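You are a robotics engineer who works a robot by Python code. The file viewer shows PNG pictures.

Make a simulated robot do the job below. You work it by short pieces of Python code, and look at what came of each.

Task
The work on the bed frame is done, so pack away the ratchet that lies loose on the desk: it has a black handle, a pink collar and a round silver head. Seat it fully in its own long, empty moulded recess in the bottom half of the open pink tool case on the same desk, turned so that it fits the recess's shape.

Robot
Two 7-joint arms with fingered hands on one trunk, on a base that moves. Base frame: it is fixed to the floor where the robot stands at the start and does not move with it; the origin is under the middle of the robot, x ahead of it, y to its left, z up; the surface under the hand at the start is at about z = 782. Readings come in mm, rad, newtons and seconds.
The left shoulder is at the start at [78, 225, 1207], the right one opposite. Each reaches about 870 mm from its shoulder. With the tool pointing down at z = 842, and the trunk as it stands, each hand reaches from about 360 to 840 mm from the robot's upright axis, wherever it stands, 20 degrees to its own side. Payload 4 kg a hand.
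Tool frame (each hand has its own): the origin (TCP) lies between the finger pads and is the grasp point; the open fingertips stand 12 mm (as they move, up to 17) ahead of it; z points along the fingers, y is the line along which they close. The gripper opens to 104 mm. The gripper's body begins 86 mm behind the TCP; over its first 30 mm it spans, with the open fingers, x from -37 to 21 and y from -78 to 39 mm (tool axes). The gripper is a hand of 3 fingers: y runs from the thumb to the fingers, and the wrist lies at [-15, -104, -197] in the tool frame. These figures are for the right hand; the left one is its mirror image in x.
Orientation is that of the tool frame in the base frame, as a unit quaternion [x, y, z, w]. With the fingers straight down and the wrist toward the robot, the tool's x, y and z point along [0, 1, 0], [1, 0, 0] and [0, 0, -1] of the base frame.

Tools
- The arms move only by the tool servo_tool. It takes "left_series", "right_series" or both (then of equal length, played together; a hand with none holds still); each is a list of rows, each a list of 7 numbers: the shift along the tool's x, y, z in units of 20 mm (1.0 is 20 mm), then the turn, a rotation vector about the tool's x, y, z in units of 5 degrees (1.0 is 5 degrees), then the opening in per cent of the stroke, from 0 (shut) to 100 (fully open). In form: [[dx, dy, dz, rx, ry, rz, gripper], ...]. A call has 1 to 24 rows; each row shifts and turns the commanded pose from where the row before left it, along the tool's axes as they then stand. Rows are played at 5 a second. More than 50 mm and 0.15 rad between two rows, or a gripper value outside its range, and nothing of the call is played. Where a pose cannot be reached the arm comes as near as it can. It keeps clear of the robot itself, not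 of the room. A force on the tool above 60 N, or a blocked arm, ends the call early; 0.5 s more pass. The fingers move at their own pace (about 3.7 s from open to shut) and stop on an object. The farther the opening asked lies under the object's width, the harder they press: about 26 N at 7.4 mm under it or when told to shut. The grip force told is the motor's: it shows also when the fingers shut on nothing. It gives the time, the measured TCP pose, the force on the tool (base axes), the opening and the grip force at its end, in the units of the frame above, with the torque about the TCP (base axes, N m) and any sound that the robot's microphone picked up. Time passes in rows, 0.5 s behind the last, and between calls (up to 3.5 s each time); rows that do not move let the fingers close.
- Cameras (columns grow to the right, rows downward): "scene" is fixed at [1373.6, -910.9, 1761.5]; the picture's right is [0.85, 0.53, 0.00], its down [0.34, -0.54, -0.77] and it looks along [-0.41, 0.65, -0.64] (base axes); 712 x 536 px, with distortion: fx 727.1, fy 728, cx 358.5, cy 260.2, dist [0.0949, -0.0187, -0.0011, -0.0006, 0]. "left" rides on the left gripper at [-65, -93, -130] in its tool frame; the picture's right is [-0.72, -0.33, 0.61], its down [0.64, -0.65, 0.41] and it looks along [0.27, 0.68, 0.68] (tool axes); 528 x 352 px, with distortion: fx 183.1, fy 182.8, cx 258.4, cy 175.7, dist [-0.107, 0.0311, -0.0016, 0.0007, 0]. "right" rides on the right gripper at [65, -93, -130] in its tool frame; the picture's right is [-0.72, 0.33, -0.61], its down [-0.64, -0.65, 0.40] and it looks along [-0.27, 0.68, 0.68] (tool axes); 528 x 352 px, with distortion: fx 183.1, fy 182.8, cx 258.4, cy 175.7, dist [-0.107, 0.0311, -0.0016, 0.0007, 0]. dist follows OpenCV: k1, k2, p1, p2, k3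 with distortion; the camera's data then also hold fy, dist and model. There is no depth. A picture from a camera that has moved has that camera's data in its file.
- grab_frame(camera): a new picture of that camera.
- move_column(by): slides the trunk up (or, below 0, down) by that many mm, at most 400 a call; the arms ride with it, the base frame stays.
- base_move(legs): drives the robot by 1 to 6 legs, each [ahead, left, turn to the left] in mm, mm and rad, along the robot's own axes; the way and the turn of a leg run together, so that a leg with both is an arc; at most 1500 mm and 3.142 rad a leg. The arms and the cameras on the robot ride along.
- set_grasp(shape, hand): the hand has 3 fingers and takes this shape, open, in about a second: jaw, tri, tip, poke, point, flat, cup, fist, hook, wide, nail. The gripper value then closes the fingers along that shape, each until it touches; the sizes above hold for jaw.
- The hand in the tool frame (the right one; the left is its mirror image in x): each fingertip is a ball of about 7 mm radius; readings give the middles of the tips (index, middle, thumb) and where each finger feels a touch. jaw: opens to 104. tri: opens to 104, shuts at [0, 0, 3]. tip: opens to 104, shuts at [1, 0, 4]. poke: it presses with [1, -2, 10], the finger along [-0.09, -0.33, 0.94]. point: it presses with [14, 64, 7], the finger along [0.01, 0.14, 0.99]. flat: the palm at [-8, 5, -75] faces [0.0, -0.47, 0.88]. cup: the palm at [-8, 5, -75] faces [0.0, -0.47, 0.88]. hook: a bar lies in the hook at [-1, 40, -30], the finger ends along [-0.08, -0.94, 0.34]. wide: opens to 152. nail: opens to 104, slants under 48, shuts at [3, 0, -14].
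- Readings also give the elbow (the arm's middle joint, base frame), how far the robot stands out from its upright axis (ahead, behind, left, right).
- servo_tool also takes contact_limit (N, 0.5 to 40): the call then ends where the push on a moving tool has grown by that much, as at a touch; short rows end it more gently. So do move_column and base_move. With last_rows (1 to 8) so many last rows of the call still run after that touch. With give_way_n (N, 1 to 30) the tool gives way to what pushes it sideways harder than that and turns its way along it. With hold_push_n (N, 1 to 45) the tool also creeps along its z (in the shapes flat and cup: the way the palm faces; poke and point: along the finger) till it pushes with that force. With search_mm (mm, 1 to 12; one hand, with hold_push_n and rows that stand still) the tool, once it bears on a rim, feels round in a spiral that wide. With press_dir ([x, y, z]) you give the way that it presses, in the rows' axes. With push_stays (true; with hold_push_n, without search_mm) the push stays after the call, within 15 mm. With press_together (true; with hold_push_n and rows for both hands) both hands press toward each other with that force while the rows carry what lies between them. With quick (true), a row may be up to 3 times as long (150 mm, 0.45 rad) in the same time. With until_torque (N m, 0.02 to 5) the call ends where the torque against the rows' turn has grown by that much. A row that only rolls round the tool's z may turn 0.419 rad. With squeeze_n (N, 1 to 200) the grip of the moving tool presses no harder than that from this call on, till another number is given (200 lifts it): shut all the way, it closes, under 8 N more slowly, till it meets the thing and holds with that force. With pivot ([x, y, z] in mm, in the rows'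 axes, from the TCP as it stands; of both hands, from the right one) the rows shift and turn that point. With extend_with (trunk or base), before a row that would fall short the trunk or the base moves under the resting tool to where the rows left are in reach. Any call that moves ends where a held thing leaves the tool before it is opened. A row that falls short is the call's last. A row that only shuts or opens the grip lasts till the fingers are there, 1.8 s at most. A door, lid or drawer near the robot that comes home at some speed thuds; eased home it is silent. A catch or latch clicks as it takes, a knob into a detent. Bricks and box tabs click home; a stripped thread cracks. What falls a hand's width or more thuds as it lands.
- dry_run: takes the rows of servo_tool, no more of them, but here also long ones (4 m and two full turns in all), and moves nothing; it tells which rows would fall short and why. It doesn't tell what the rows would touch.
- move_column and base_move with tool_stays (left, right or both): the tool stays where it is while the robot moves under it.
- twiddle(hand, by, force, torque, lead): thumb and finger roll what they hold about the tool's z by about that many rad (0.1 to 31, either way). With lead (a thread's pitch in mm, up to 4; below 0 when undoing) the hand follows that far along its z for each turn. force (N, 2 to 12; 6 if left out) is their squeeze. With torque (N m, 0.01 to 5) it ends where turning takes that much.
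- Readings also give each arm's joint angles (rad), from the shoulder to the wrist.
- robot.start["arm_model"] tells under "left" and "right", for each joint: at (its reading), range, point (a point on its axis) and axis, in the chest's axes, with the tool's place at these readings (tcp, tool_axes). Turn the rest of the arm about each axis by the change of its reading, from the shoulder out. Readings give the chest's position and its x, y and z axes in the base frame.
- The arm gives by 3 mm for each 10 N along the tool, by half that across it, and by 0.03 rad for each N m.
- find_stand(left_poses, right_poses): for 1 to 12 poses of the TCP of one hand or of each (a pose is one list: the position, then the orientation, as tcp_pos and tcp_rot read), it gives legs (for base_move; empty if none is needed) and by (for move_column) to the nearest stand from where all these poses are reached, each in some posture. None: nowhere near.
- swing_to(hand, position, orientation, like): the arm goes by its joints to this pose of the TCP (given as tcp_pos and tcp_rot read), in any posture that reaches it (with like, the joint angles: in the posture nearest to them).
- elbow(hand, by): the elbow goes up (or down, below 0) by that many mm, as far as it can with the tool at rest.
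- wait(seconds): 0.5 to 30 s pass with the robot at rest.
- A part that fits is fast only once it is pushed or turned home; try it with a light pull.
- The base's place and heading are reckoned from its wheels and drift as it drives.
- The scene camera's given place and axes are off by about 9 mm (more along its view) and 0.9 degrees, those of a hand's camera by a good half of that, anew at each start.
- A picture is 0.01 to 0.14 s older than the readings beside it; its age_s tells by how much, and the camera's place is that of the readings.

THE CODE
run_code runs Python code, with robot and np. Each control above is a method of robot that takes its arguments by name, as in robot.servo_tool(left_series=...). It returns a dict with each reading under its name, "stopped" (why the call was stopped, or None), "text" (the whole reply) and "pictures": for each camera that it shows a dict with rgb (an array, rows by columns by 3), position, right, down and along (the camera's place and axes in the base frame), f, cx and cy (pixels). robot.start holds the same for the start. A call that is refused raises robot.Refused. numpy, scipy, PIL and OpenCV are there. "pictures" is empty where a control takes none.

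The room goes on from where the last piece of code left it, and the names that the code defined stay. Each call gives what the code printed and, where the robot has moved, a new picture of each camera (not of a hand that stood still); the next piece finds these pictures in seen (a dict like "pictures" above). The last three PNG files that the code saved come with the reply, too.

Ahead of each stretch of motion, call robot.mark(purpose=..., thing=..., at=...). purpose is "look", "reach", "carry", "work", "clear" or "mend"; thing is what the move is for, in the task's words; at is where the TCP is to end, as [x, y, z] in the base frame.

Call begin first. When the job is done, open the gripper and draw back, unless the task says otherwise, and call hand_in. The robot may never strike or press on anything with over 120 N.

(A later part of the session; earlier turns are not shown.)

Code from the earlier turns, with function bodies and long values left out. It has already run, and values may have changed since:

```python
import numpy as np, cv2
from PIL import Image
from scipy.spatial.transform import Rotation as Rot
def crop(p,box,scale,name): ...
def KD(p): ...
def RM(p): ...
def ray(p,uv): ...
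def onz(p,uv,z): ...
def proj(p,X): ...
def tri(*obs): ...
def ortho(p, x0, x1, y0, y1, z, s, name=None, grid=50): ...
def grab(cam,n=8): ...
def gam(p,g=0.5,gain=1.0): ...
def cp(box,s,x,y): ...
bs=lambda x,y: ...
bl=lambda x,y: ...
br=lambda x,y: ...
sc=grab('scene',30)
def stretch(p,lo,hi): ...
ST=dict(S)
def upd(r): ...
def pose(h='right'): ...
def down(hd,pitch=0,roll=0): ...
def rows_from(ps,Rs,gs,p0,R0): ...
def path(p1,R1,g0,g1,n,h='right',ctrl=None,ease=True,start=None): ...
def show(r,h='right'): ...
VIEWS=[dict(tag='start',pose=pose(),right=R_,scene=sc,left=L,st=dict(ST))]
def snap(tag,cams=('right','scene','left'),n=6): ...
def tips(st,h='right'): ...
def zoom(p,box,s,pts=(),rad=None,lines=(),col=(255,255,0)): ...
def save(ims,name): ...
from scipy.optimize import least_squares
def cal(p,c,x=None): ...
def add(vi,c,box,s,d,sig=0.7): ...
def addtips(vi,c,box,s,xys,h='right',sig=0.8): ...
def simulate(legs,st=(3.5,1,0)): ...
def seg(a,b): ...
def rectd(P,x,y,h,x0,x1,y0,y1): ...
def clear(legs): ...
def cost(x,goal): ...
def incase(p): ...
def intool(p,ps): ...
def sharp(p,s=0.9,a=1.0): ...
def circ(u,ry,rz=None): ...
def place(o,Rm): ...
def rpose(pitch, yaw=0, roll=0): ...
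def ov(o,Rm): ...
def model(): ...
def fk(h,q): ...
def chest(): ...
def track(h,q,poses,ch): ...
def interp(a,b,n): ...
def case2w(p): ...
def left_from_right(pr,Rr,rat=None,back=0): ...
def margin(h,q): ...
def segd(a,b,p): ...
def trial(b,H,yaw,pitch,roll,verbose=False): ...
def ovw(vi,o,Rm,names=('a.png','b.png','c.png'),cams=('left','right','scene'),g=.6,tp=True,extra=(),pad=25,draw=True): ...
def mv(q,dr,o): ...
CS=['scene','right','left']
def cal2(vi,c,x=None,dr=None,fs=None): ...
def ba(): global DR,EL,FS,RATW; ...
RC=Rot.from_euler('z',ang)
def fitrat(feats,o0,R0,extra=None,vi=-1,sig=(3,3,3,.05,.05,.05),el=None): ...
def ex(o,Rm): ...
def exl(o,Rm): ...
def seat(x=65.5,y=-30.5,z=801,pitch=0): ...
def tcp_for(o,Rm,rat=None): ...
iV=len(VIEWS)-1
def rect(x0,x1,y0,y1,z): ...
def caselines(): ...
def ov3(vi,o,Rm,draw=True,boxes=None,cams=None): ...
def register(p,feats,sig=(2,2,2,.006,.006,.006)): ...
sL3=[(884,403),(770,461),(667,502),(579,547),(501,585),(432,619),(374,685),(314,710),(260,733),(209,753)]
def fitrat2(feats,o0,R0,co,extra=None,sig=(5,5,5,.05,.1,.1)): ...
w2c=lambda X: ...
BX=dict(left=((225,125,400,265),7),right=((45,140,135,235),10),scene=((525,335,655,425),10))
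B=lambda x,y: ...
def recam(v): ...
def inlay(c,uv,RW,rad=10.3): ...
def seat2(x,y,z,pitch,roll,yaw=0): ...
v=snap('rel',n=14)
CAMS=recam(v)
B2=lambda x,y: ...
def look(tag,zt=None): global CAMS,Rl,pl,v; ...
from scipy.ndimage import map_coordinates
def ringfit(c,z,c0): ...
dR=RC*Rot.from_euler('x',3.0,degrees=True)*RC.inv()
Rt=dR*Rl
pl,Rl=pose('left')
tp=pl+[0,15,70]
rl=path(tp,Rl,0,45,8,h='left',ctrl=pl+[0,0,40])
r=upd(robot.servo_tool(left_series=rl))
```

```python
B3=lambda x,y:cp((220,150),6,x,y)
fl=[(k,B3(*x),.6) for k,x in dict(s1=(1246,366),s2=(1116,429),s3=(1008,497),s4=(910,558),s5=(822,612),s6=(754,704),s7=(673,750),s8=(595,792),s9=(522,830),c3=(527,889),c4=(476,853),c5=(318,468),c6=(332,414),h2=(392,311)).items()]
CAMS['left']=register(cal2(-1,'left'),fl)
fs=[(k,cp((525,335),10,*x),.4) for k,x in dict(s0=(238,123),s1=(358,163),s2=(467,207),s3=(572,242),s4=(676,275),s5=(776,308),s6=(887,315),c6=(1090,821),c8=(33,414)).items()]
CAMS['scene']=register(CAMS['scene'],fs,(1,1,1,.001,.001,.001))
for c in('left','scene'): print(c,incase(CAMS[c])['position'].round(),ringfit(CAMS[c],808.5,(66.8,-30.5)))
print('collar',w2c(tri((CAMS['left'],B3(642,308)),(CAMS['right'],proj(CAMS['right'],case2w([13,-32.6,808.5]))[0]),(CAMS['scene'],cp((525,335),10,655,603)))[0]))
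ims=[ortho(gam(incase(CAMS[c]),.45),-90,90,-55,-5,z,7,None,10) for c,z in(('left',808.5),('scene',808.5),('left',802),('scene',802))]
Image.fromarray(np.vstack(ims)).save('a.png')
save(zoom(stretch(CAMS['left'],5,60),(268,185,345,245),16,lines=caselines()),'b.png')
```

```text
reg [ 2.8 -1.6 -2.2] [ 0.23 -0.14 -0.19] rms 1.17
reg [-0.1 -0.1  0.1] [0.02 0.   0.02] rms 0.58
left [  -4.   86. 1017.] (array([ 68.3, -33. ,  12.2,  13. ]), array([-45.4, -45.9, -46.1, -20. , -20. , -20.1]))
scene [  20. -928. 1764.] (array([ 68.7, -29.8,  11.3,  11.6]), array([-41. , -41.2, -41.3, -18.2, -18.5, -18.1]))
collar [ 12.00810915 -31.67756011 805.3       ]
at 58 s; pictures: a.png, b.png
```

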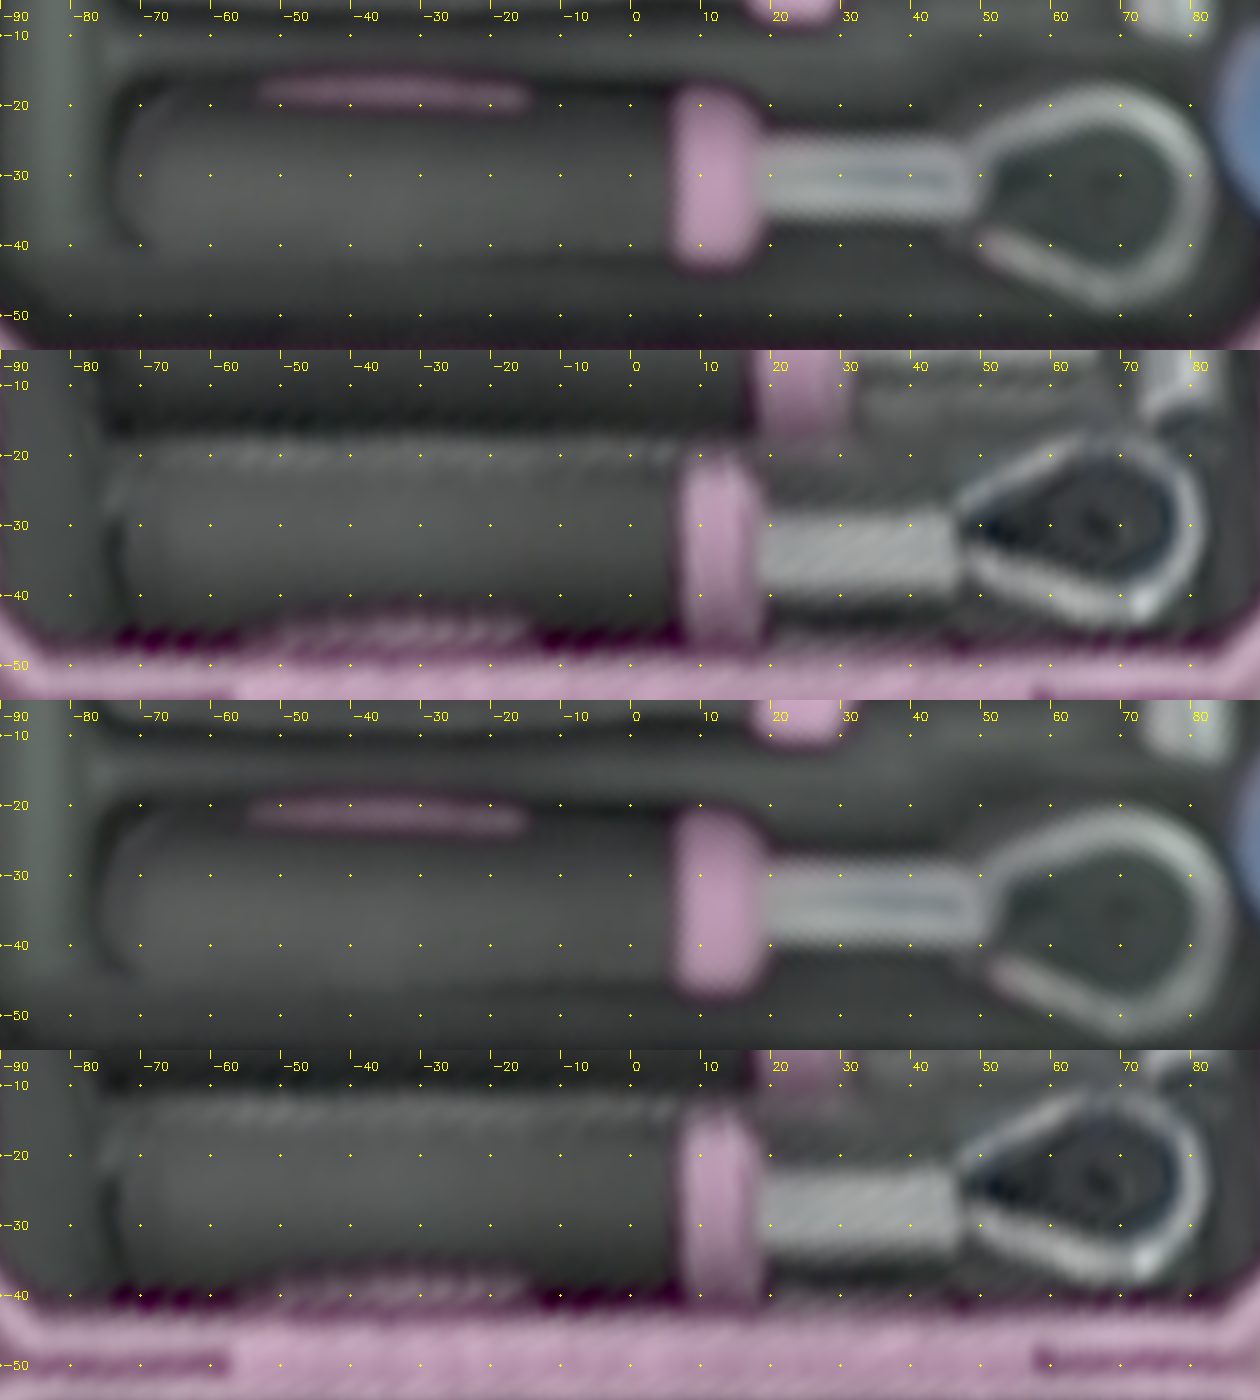

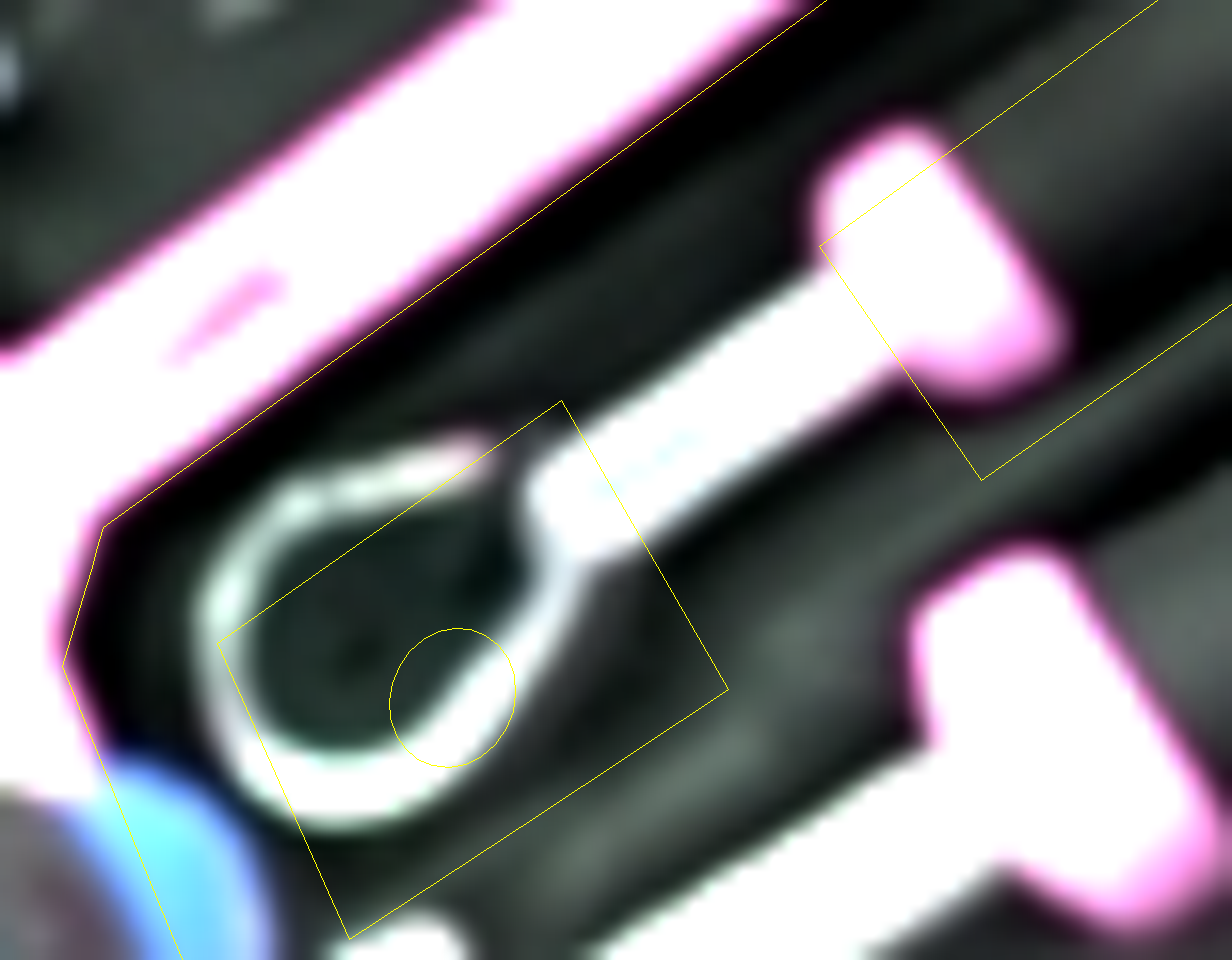

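```python
v['left']=grab('left',30); v['scene']=grab('scene',30); v['right']=grab('right',30)
for c in CS: CAMS[c].update(rgb=v[c]['rgb'],avg=v[c]['avg'])
def prof(c,x0,x1,z,ys):
    q=incase(c); X,Y=np.meshgrid(np.arange(x0,x1,.5),ys); uv=proj(q,np.c_[X.ravel(),Y.ravel(),np.full(X.size,z)])
    return map_coordinates(q['avg'].mean(2),[uv[:,1],uv[:,0]],order=3).reshape(X.shape).mean(1)
def edges(c,x0,x1,y0,y1,z=804):
    ys=np.arange(y0,y1,.05); I=prof(c,x0,x1,z,ys); lo=I.min(); th=lo+0.35*(I.max()-lo); k=I.argmax(); a=k;b_=k
    while a>0 and I[a]>th:a-=1
    while b_<len(I)-1 and I[b_]>th:b_+=1
    return ys[a].round(1),ys[b_].round(1)
def solve(d,z=804):
    A=[];bb=[]
    for c,(a,b_) in d.items():
        m=(a+b_)/2; P=incase(CAMS[c])['position']; A.append([1,(m-P[1])/(P[2]-z)]); bb.append(m)
    x=np.linalg.lstsq(np.array(A),np.array(bb),rcond=None)[0]; return round(x[0],1),round(z+x[1],1),(np.array(A)@x-bb).round(1)
for nm,xr,yr,cs in(('shaft a',(22,28),(-42,-18),CS),('shaft b',(31,37),(-42,-22),CS),('shaft c',(38,44),(-42,-20),('left','scene')),('driver shaft',(40,58),(-8,18),('left','scene'))):
    d={c:edges(CAMS[c],*xr,*yr) for c in cs}; print(nm,d,solve(d))
hv=VIEWS[iV]; fl=[(f's{i}',cp((211,129),4,*x),.6) for i,x in enumerate(sL3)]+[('c8',cp((225,125),7,1030,153),.5)]
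cH=register(cal2(iV,'left'),fl)
ims=[ortho(stretch(incase(c),lo,hi),-90,92,-55,-5,800,7,None,10) for c,lo,hi in((cH,3,45),(CAMS['left'],3,55),(cal2(0,'scene'),8,55),(CAMS['scene'],5,55))]
Image.fromarray(np.vstack(ims)).save('a.png')
```

```text
shaft a {'scene': (np.float64(-35.4), np.float64(-23.9)), 'right': (np.float64(-35.4), np.float64(-26.1)), 'left': (np.float64(-38.5), np.float64(-27.2))} (np.float64(-31.6), np.float64(806.2), array([ 0.1, -0.2,  0.1]))
shaft b {'scene': (np.float64(-35.2), np.float64(-23.9)), 'right': (np.float64(-35.2), np.float64(-26.2)), 'left': (np.float64(-38.6), np.float64(-27.4))} (np.float64(-31.6), np.float64(806.3), array([ 0.1, -0.2,  0.1]))
shaft c {'left': (np.float64(-38.9), np.float64(-27.3)), 'scene': (np.float64(-35.0), np.float64(-23.5))} (np.float64(-31.7), np.float64(806.6), array([0., 0.]))
driver shaft {'left': (np.float64(-0.8), np.float64(9.3)), 'scene': (np.float64(-2.1), np.float64(9.5))} (np.float64(4.1), np.float64(803.6), array([-0., -0.]))
reg [ 2.1 -0.6  1.1] [ 0.2   0.22 -0.11] rms 0.72
at 58 s; pictures: a.png
```

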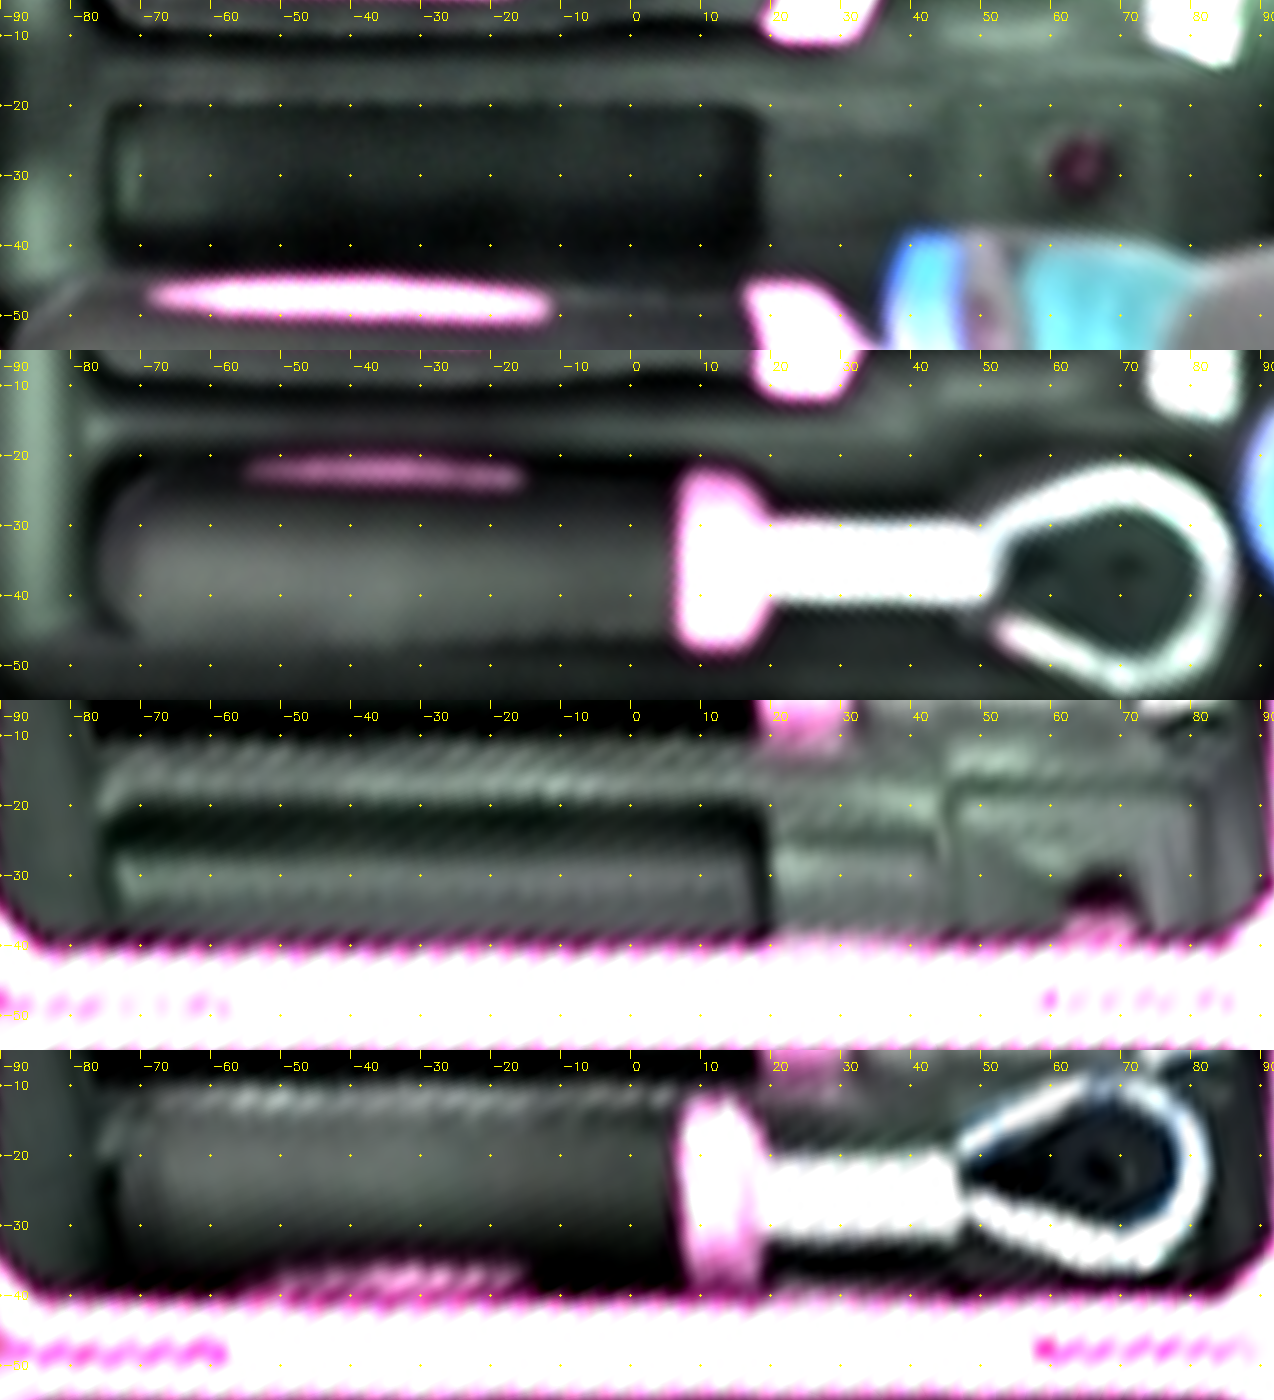

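```python
pl,Rl=pose('left'); Rt=RC*Rot.from_euler('x',1.0,degrees=True)*RC.inv()*Rl
tp=case2w([64.5,-26.8,824])
robot.mark(purpose='work',thing='ratchet',at=case2w([64.5,-23.5,820]).tolist())
rl=path(tp,Rt,40,20,8,h='left')
for i,x in enumerate(rl): x[6]=max(20,40-5*i)
r=upd(robot.servo_tool(left_series=rl)); print(r['stopped'],r['left_contact_force'],w2c(tips(ST,'left')).round(1))
if r['stopped'] is None:
    r=upd(robot.servo_tool(left_series=[[0,0,0,0,0,0,20]]*5+[[0,-0.035,0,0,0,0,20]]*5+[[0,0,0,0,0,0,20]]*2,hold_push_n=3.5)); show(r,'left')
SC=CAMS['scene']
look('nudge',808.5)
print(*[ringfit(CAMS[c],808.5,(66.8,-30.5)) for c in('right','scene')])
for nm,xr,yr,cs in(('shaft a',(22,28),(-42,-18),('scene','right')),('shaft b',(31,37),(-42,-22),('scene','right'))):
    d={c:edges(CAMS[c],*xr,*yr) for c in cs}; print(nm,d,solve(d))
```

```text
None [0.2, -0.6, 1.6] [[ 59.4 -44.4 818.2]
 [ 77.  -45.2 818.7]
 [ 65.7 -10.2 817.6]]
stopped None
clock: 63.0
left_tcp_pos: [1327.5, -6.0, 819.9]
left_tcp_rot: [0.998, 0.061, -0.012, 0.025]
left_contact_force: [-0.1, 0.0, 2.5]
left_mean force: [-0.57, -0.72, 2.81]
left_torque: [-0.04, -0.02, 0.02]
left_finger_gap: 21.6
left_gripper_force: 0.0
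left_shape: jaw
left_fingertips: [[-6.4, 16.7, 4.5], [11.2, 17.8, 3.6], [0.4, -17.4, 3.4]]
left_touch: [-, [13.0, 15.4, 12.1], -]
left_joint angles: [1.173, 0.311, -1.429, 1.422, 1.096, -0.654, 0.222]
left_elbow: [1311.1, 422.2, 1093.7]
left joints allow a turn about the tool's z of: [1.222, -1.92]
trunk travel left (down, up): [-621.0, 319.0]
robot x, y, heading: [881.5, 285.5, -0.23]
stands out: [693.0, 343.0, 303.0, 512.0]
chest position: [884.4, 281.1, 1206.0]
chest axes: [[0.9739, -0.227, -0.0026], [0.227, 0.9739, 0.0014], [0.0022, -0.002, 1.0]]
tcp [ 65.7 -23.3 819.9] tips [[ 59.5 -40.3 816.4]
 [ 77.1 -41.1 816.9]
 [ 65.8  -6.1 815.7]]
(array([-4.374054e+05, -2.970000e+01,  4.374839e+05,  2.605500e+03]), array([-43.3, -43.4, -43.6, -13.7, -15.1, -14.7])) (array([-6.561908e+05, -2.890000e+01,  6.562741e+05,  2.079200e+03]), array([-42.6, -42.6, -42.8, -17.9, -18. , -18.6]))
shaft a {'scene': (np.float64(-35.8), np.float64(-24.8)), 'right': (np.float64(-35.6), np.float64(-26.5))} (np.float64(-31.4), np.float64(805.2), array([-0., -0.]))
shaft b {'scene': (np.float64(-35.4), np.float64(-24.7)), 'right': (np.float64(-35.3), np.float64(-26.5))} (np.float64(-31.3), np.float64(805.3), array([0., 0.]))
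at 63 s; pictures: scene, left, b.png, a.png
```

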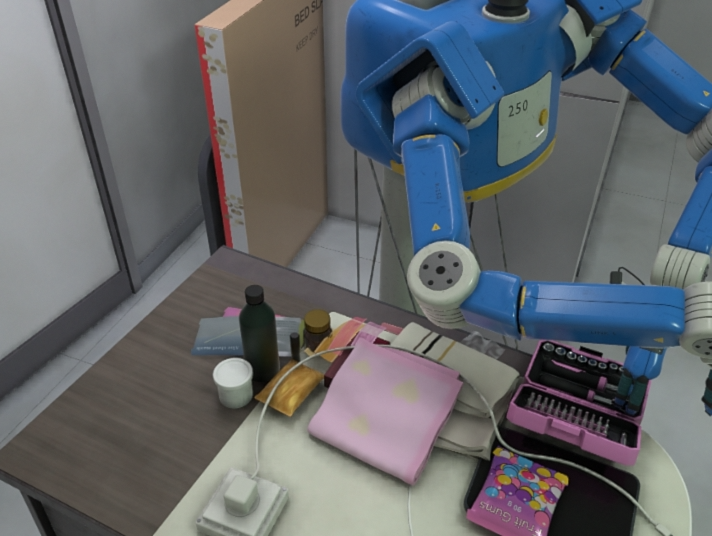

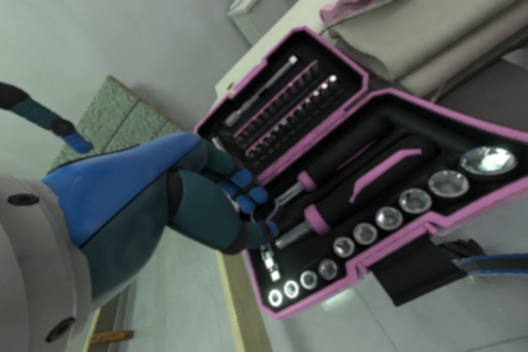

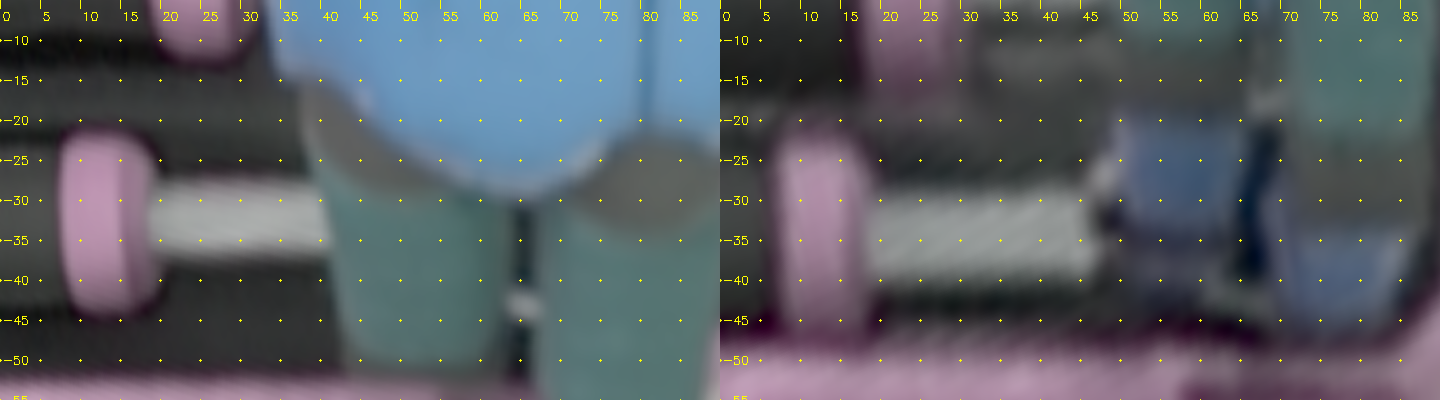

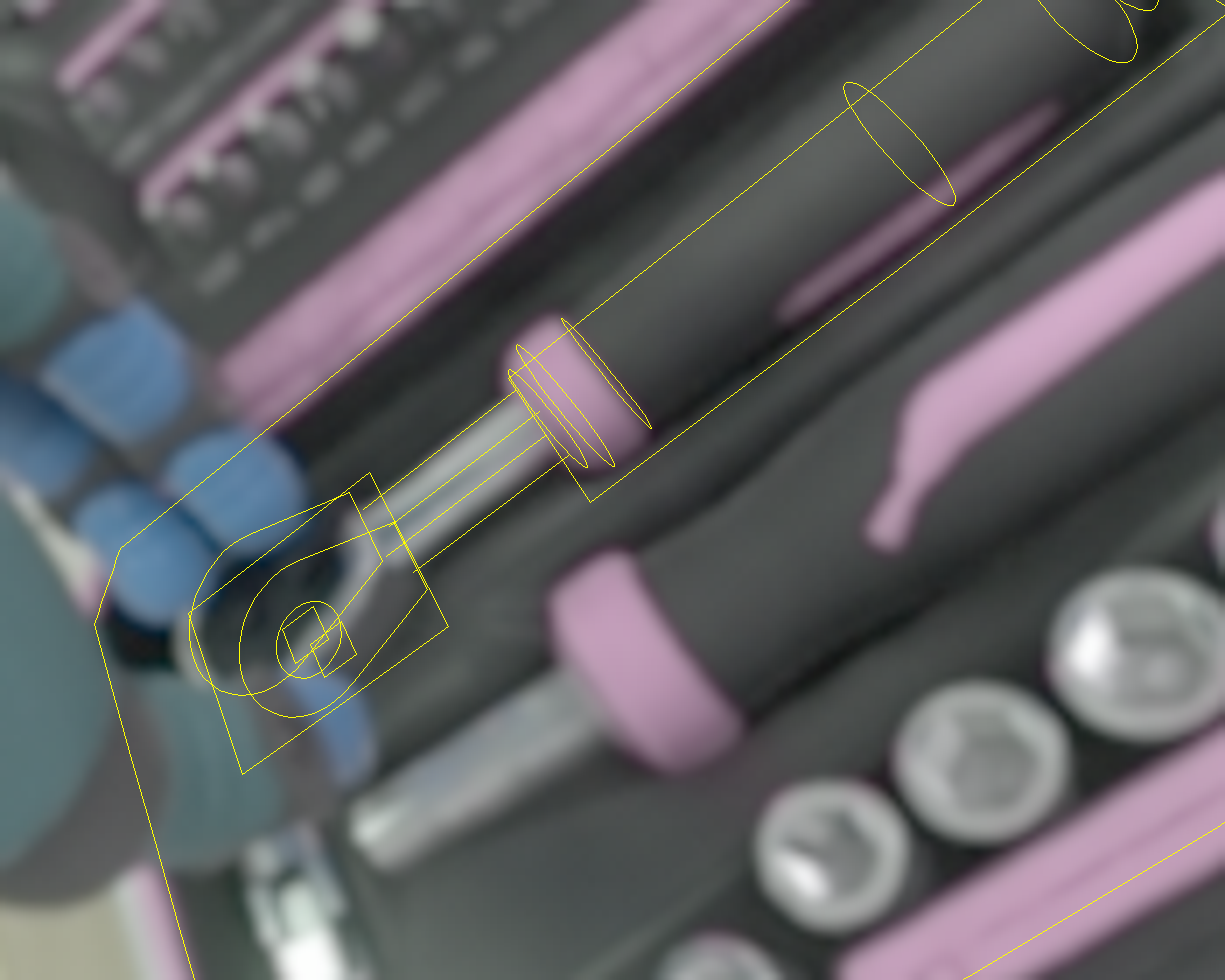

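```python
pl,Rl=pose('left'); tp=pl+[-15,75,135]
robot.mark(purpose='clear',thing='ratchet',at=tp.tolist())
n=16
rl=path(tp,Rl,20,100,n,h='left',ctrl=pl+[0,0,110])
for i,x in enumerate(rl): x[6]=float(np.clip(20+(i-2)*80/11,20,100))
rr=[[0,0,0,0,0,0,float(min(100,36+5*(i+1)))] for i in range(n)]
r=upd(robot.servo_tool(left_series=rl,right_series=rr)); print(r['text'])
look('end',808.5)
print(*[ringfit(CAMS[c],808.5,(66.8,-30.5)) for c in('right','scene','left')])
for nm,xr,yr,cs in(('shaft a',(22,28),(-42,-18),('scene','right')),('shaft b',(31,37),(-42,-22),('scene','right'))):
    d={c:edges(CAMS[c],*xr,*yr) for c in cs}; print(nm,d,solve(d))
save([zoom(gam(x,.55),(180,230,712,536),1.6) for x in(sc,v['scene'])],'a.png')
save(zoom(gam(sharp(v['scene']),.45),*BX['scene']),'c.png')
```

```text
clock: 66.7
left_tcp_pos: [1312.2, 67.8, 954.2]
left_tcp_rot: [0.998, 0.061, -0.012, 0.024]
left_contact_force: [-1.2, 0.2, -0.8]
left_torque: [0.01, 0.02, -0.01]
left_finger_gap: 101.4
left_gripper_force: 0.1
left_shape: jaw
left_fingertips: [[-8.0, 58.7, 3.1], [12.3, 59.5, 4.3], [0.4, -59.5, 1.0]]
left_joint angles: [1.29, 0.639, -1.292, 1.894, 1.187, -0.855, 0.367]
left_elbow: [1334.5, 507.5, 1169.7]
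right_tcp_pos: [1457.2, -77.1, 959.6]
right_tcp_rot: [0.384, 0.923, -0.001, 0.001]
right_contact_force: [-1.0, -1.2, -0.6]
right_torque: [0.05, 0.01, 0.0]
right_finger_gap: 104.0
right_gripper_force: 0.2
right_shape: jaw
right_fingertips: [[6.5, 58.9, 2.8], [-11.0, 59.1, 3.4], [0.4, -59.6, 2.1]]
right_joint angles: [0.819, 0.894, -0.545, 1.431, 1.471, -1.244, -0.571]
right_elbow: [1078.8, -206.3, 1099.0]
left joints allow a turn about the tool's z of: [2.967, -2.618]
right joints allow a turn about the tool's z of: [3.665, -1.222]
trunk travel left (down, up): [-621.0, 319.0]
robot x, y, heading: [881.5, 285.5, -0.23]
stands out: [700.0, 343.0, 375.0, 512.0]
chest position: [884.9, 281.5, 1205.6]
chest axes: [[0.9739, -0.227, -0.003], [0.227, 0.9739, 0.001], [0.0027, -0.0016, 1.0]]
tcp [ 58.5  51.7 954.2] tips [[ 51.2  -7.2 954. ]
 [ 71.5  -7.8 952.3]
 [ 58.  111.1 950.4]]
(array([ 67. , -30.5,  12.3,  12.6]), array([-43.2, -43.2, -43.1, -17.9, -17.9, -17.8])) (array([ 67.1, -30.2,  12.9,  12.7]), array([-42.6, -42.6, -42.9, -17.8, -17.4, -17.4])) (array([ 67.7, -32.3,  11.9,  12.4]), array([-44.2, -44.4, -44.5, -19.7, -19.8, -19.9]))
shaft a {'scene': (np.float64(-35.8), np.float64(-24.2)), 'right': (np.float64(-35.5), np.float64(-26.2))} (np.float64(-31.2), np.float64(805.3), array([0., 0.]))
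shaft b {'scene': (np.float64(-35.4), np.float64(-24.3)), 'right': (np.float64(-35.2), np.float64(-26.3))} (np.float64(-31.1), np.float64(805.4), array([0., 0.]))
at 67 s; pictures: scene, right, left, b.png, a.png, c.png
```

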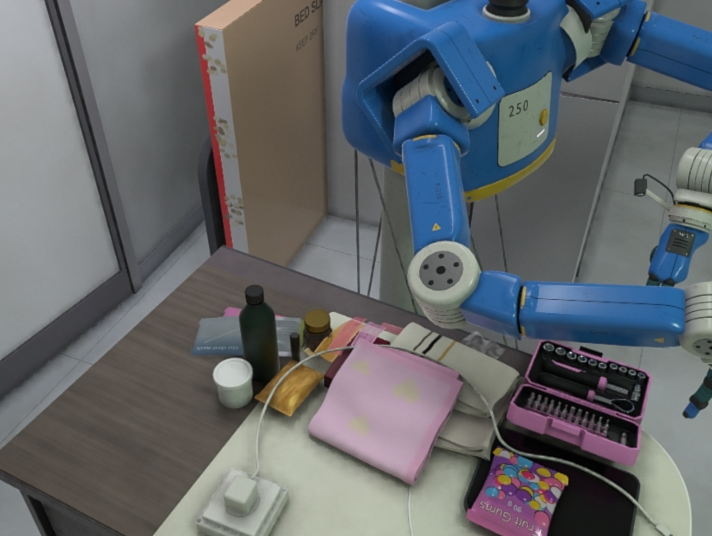

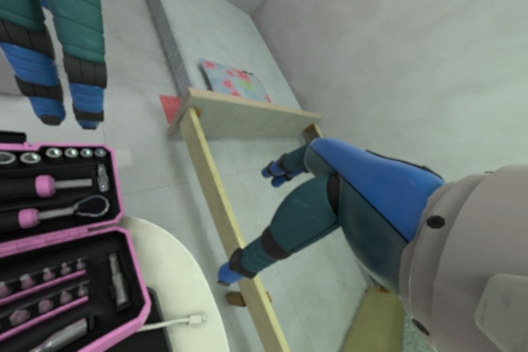

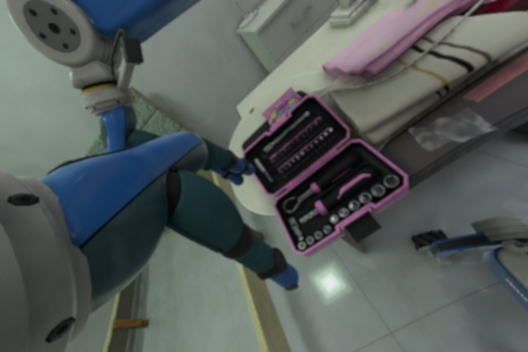

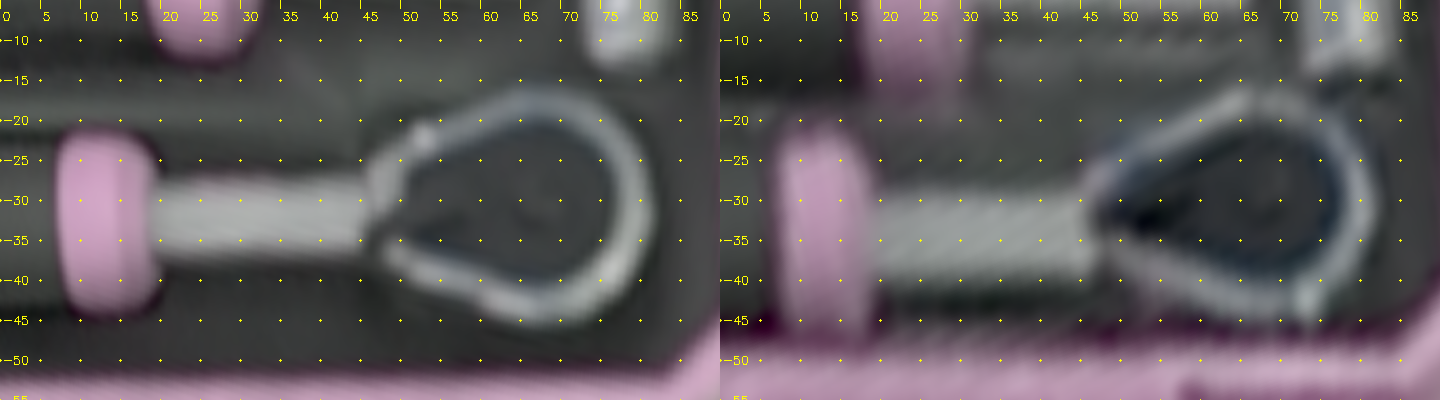

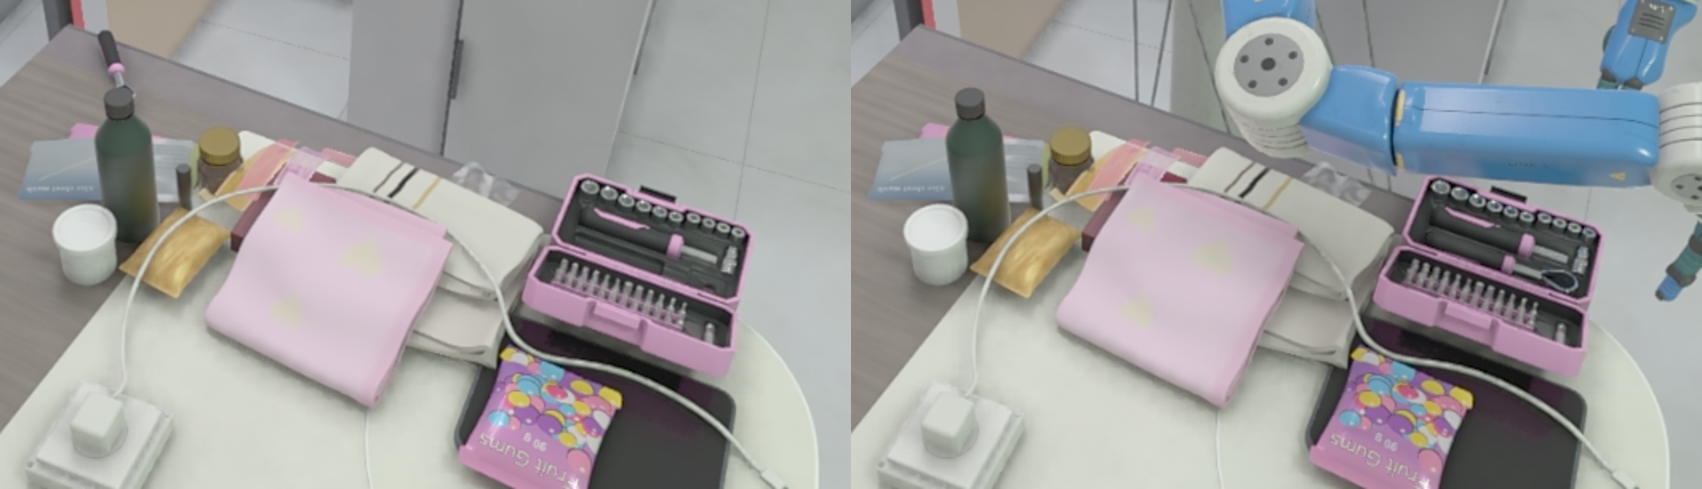

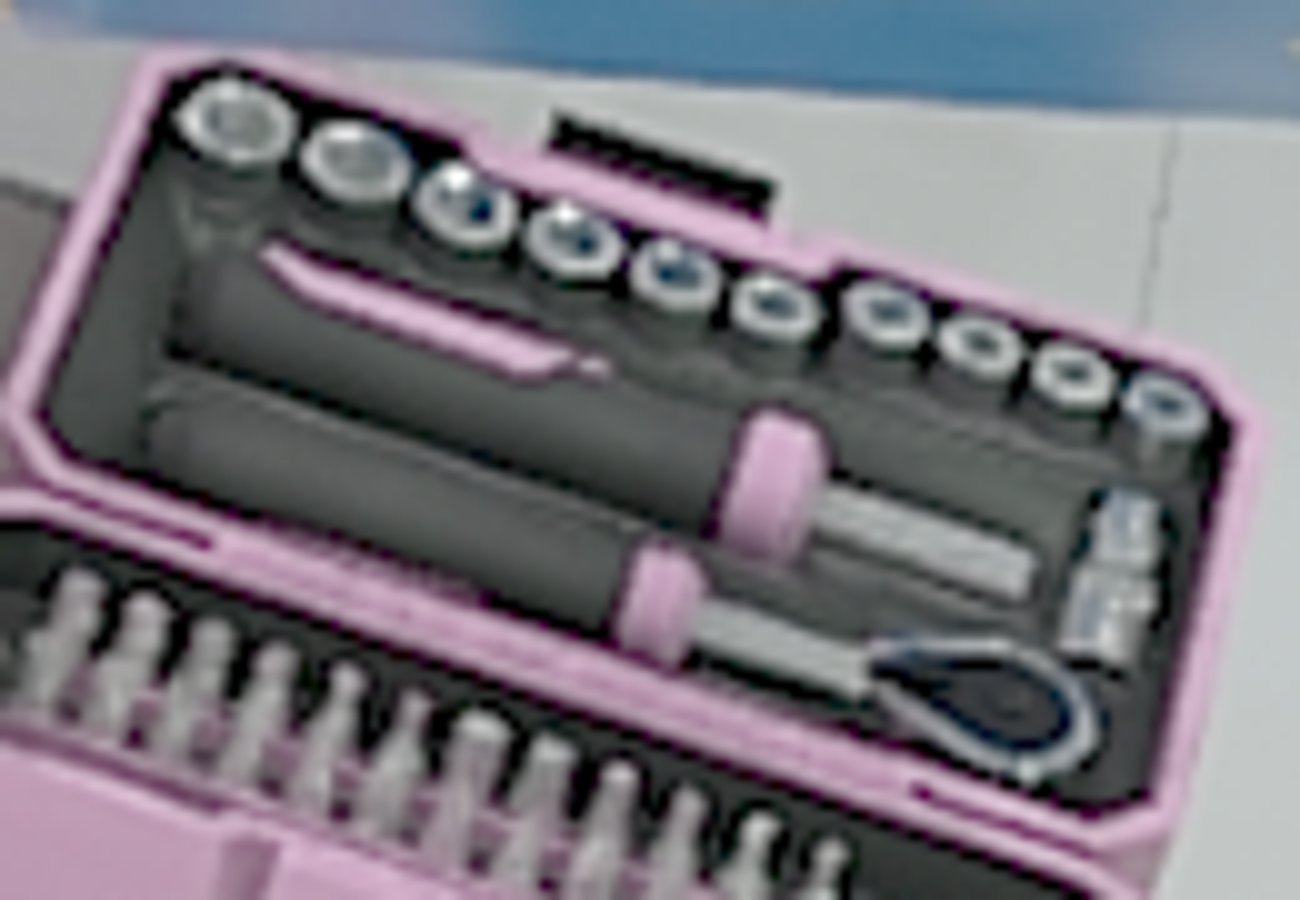

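Request:
hand_in()

```text
Handed in.
```

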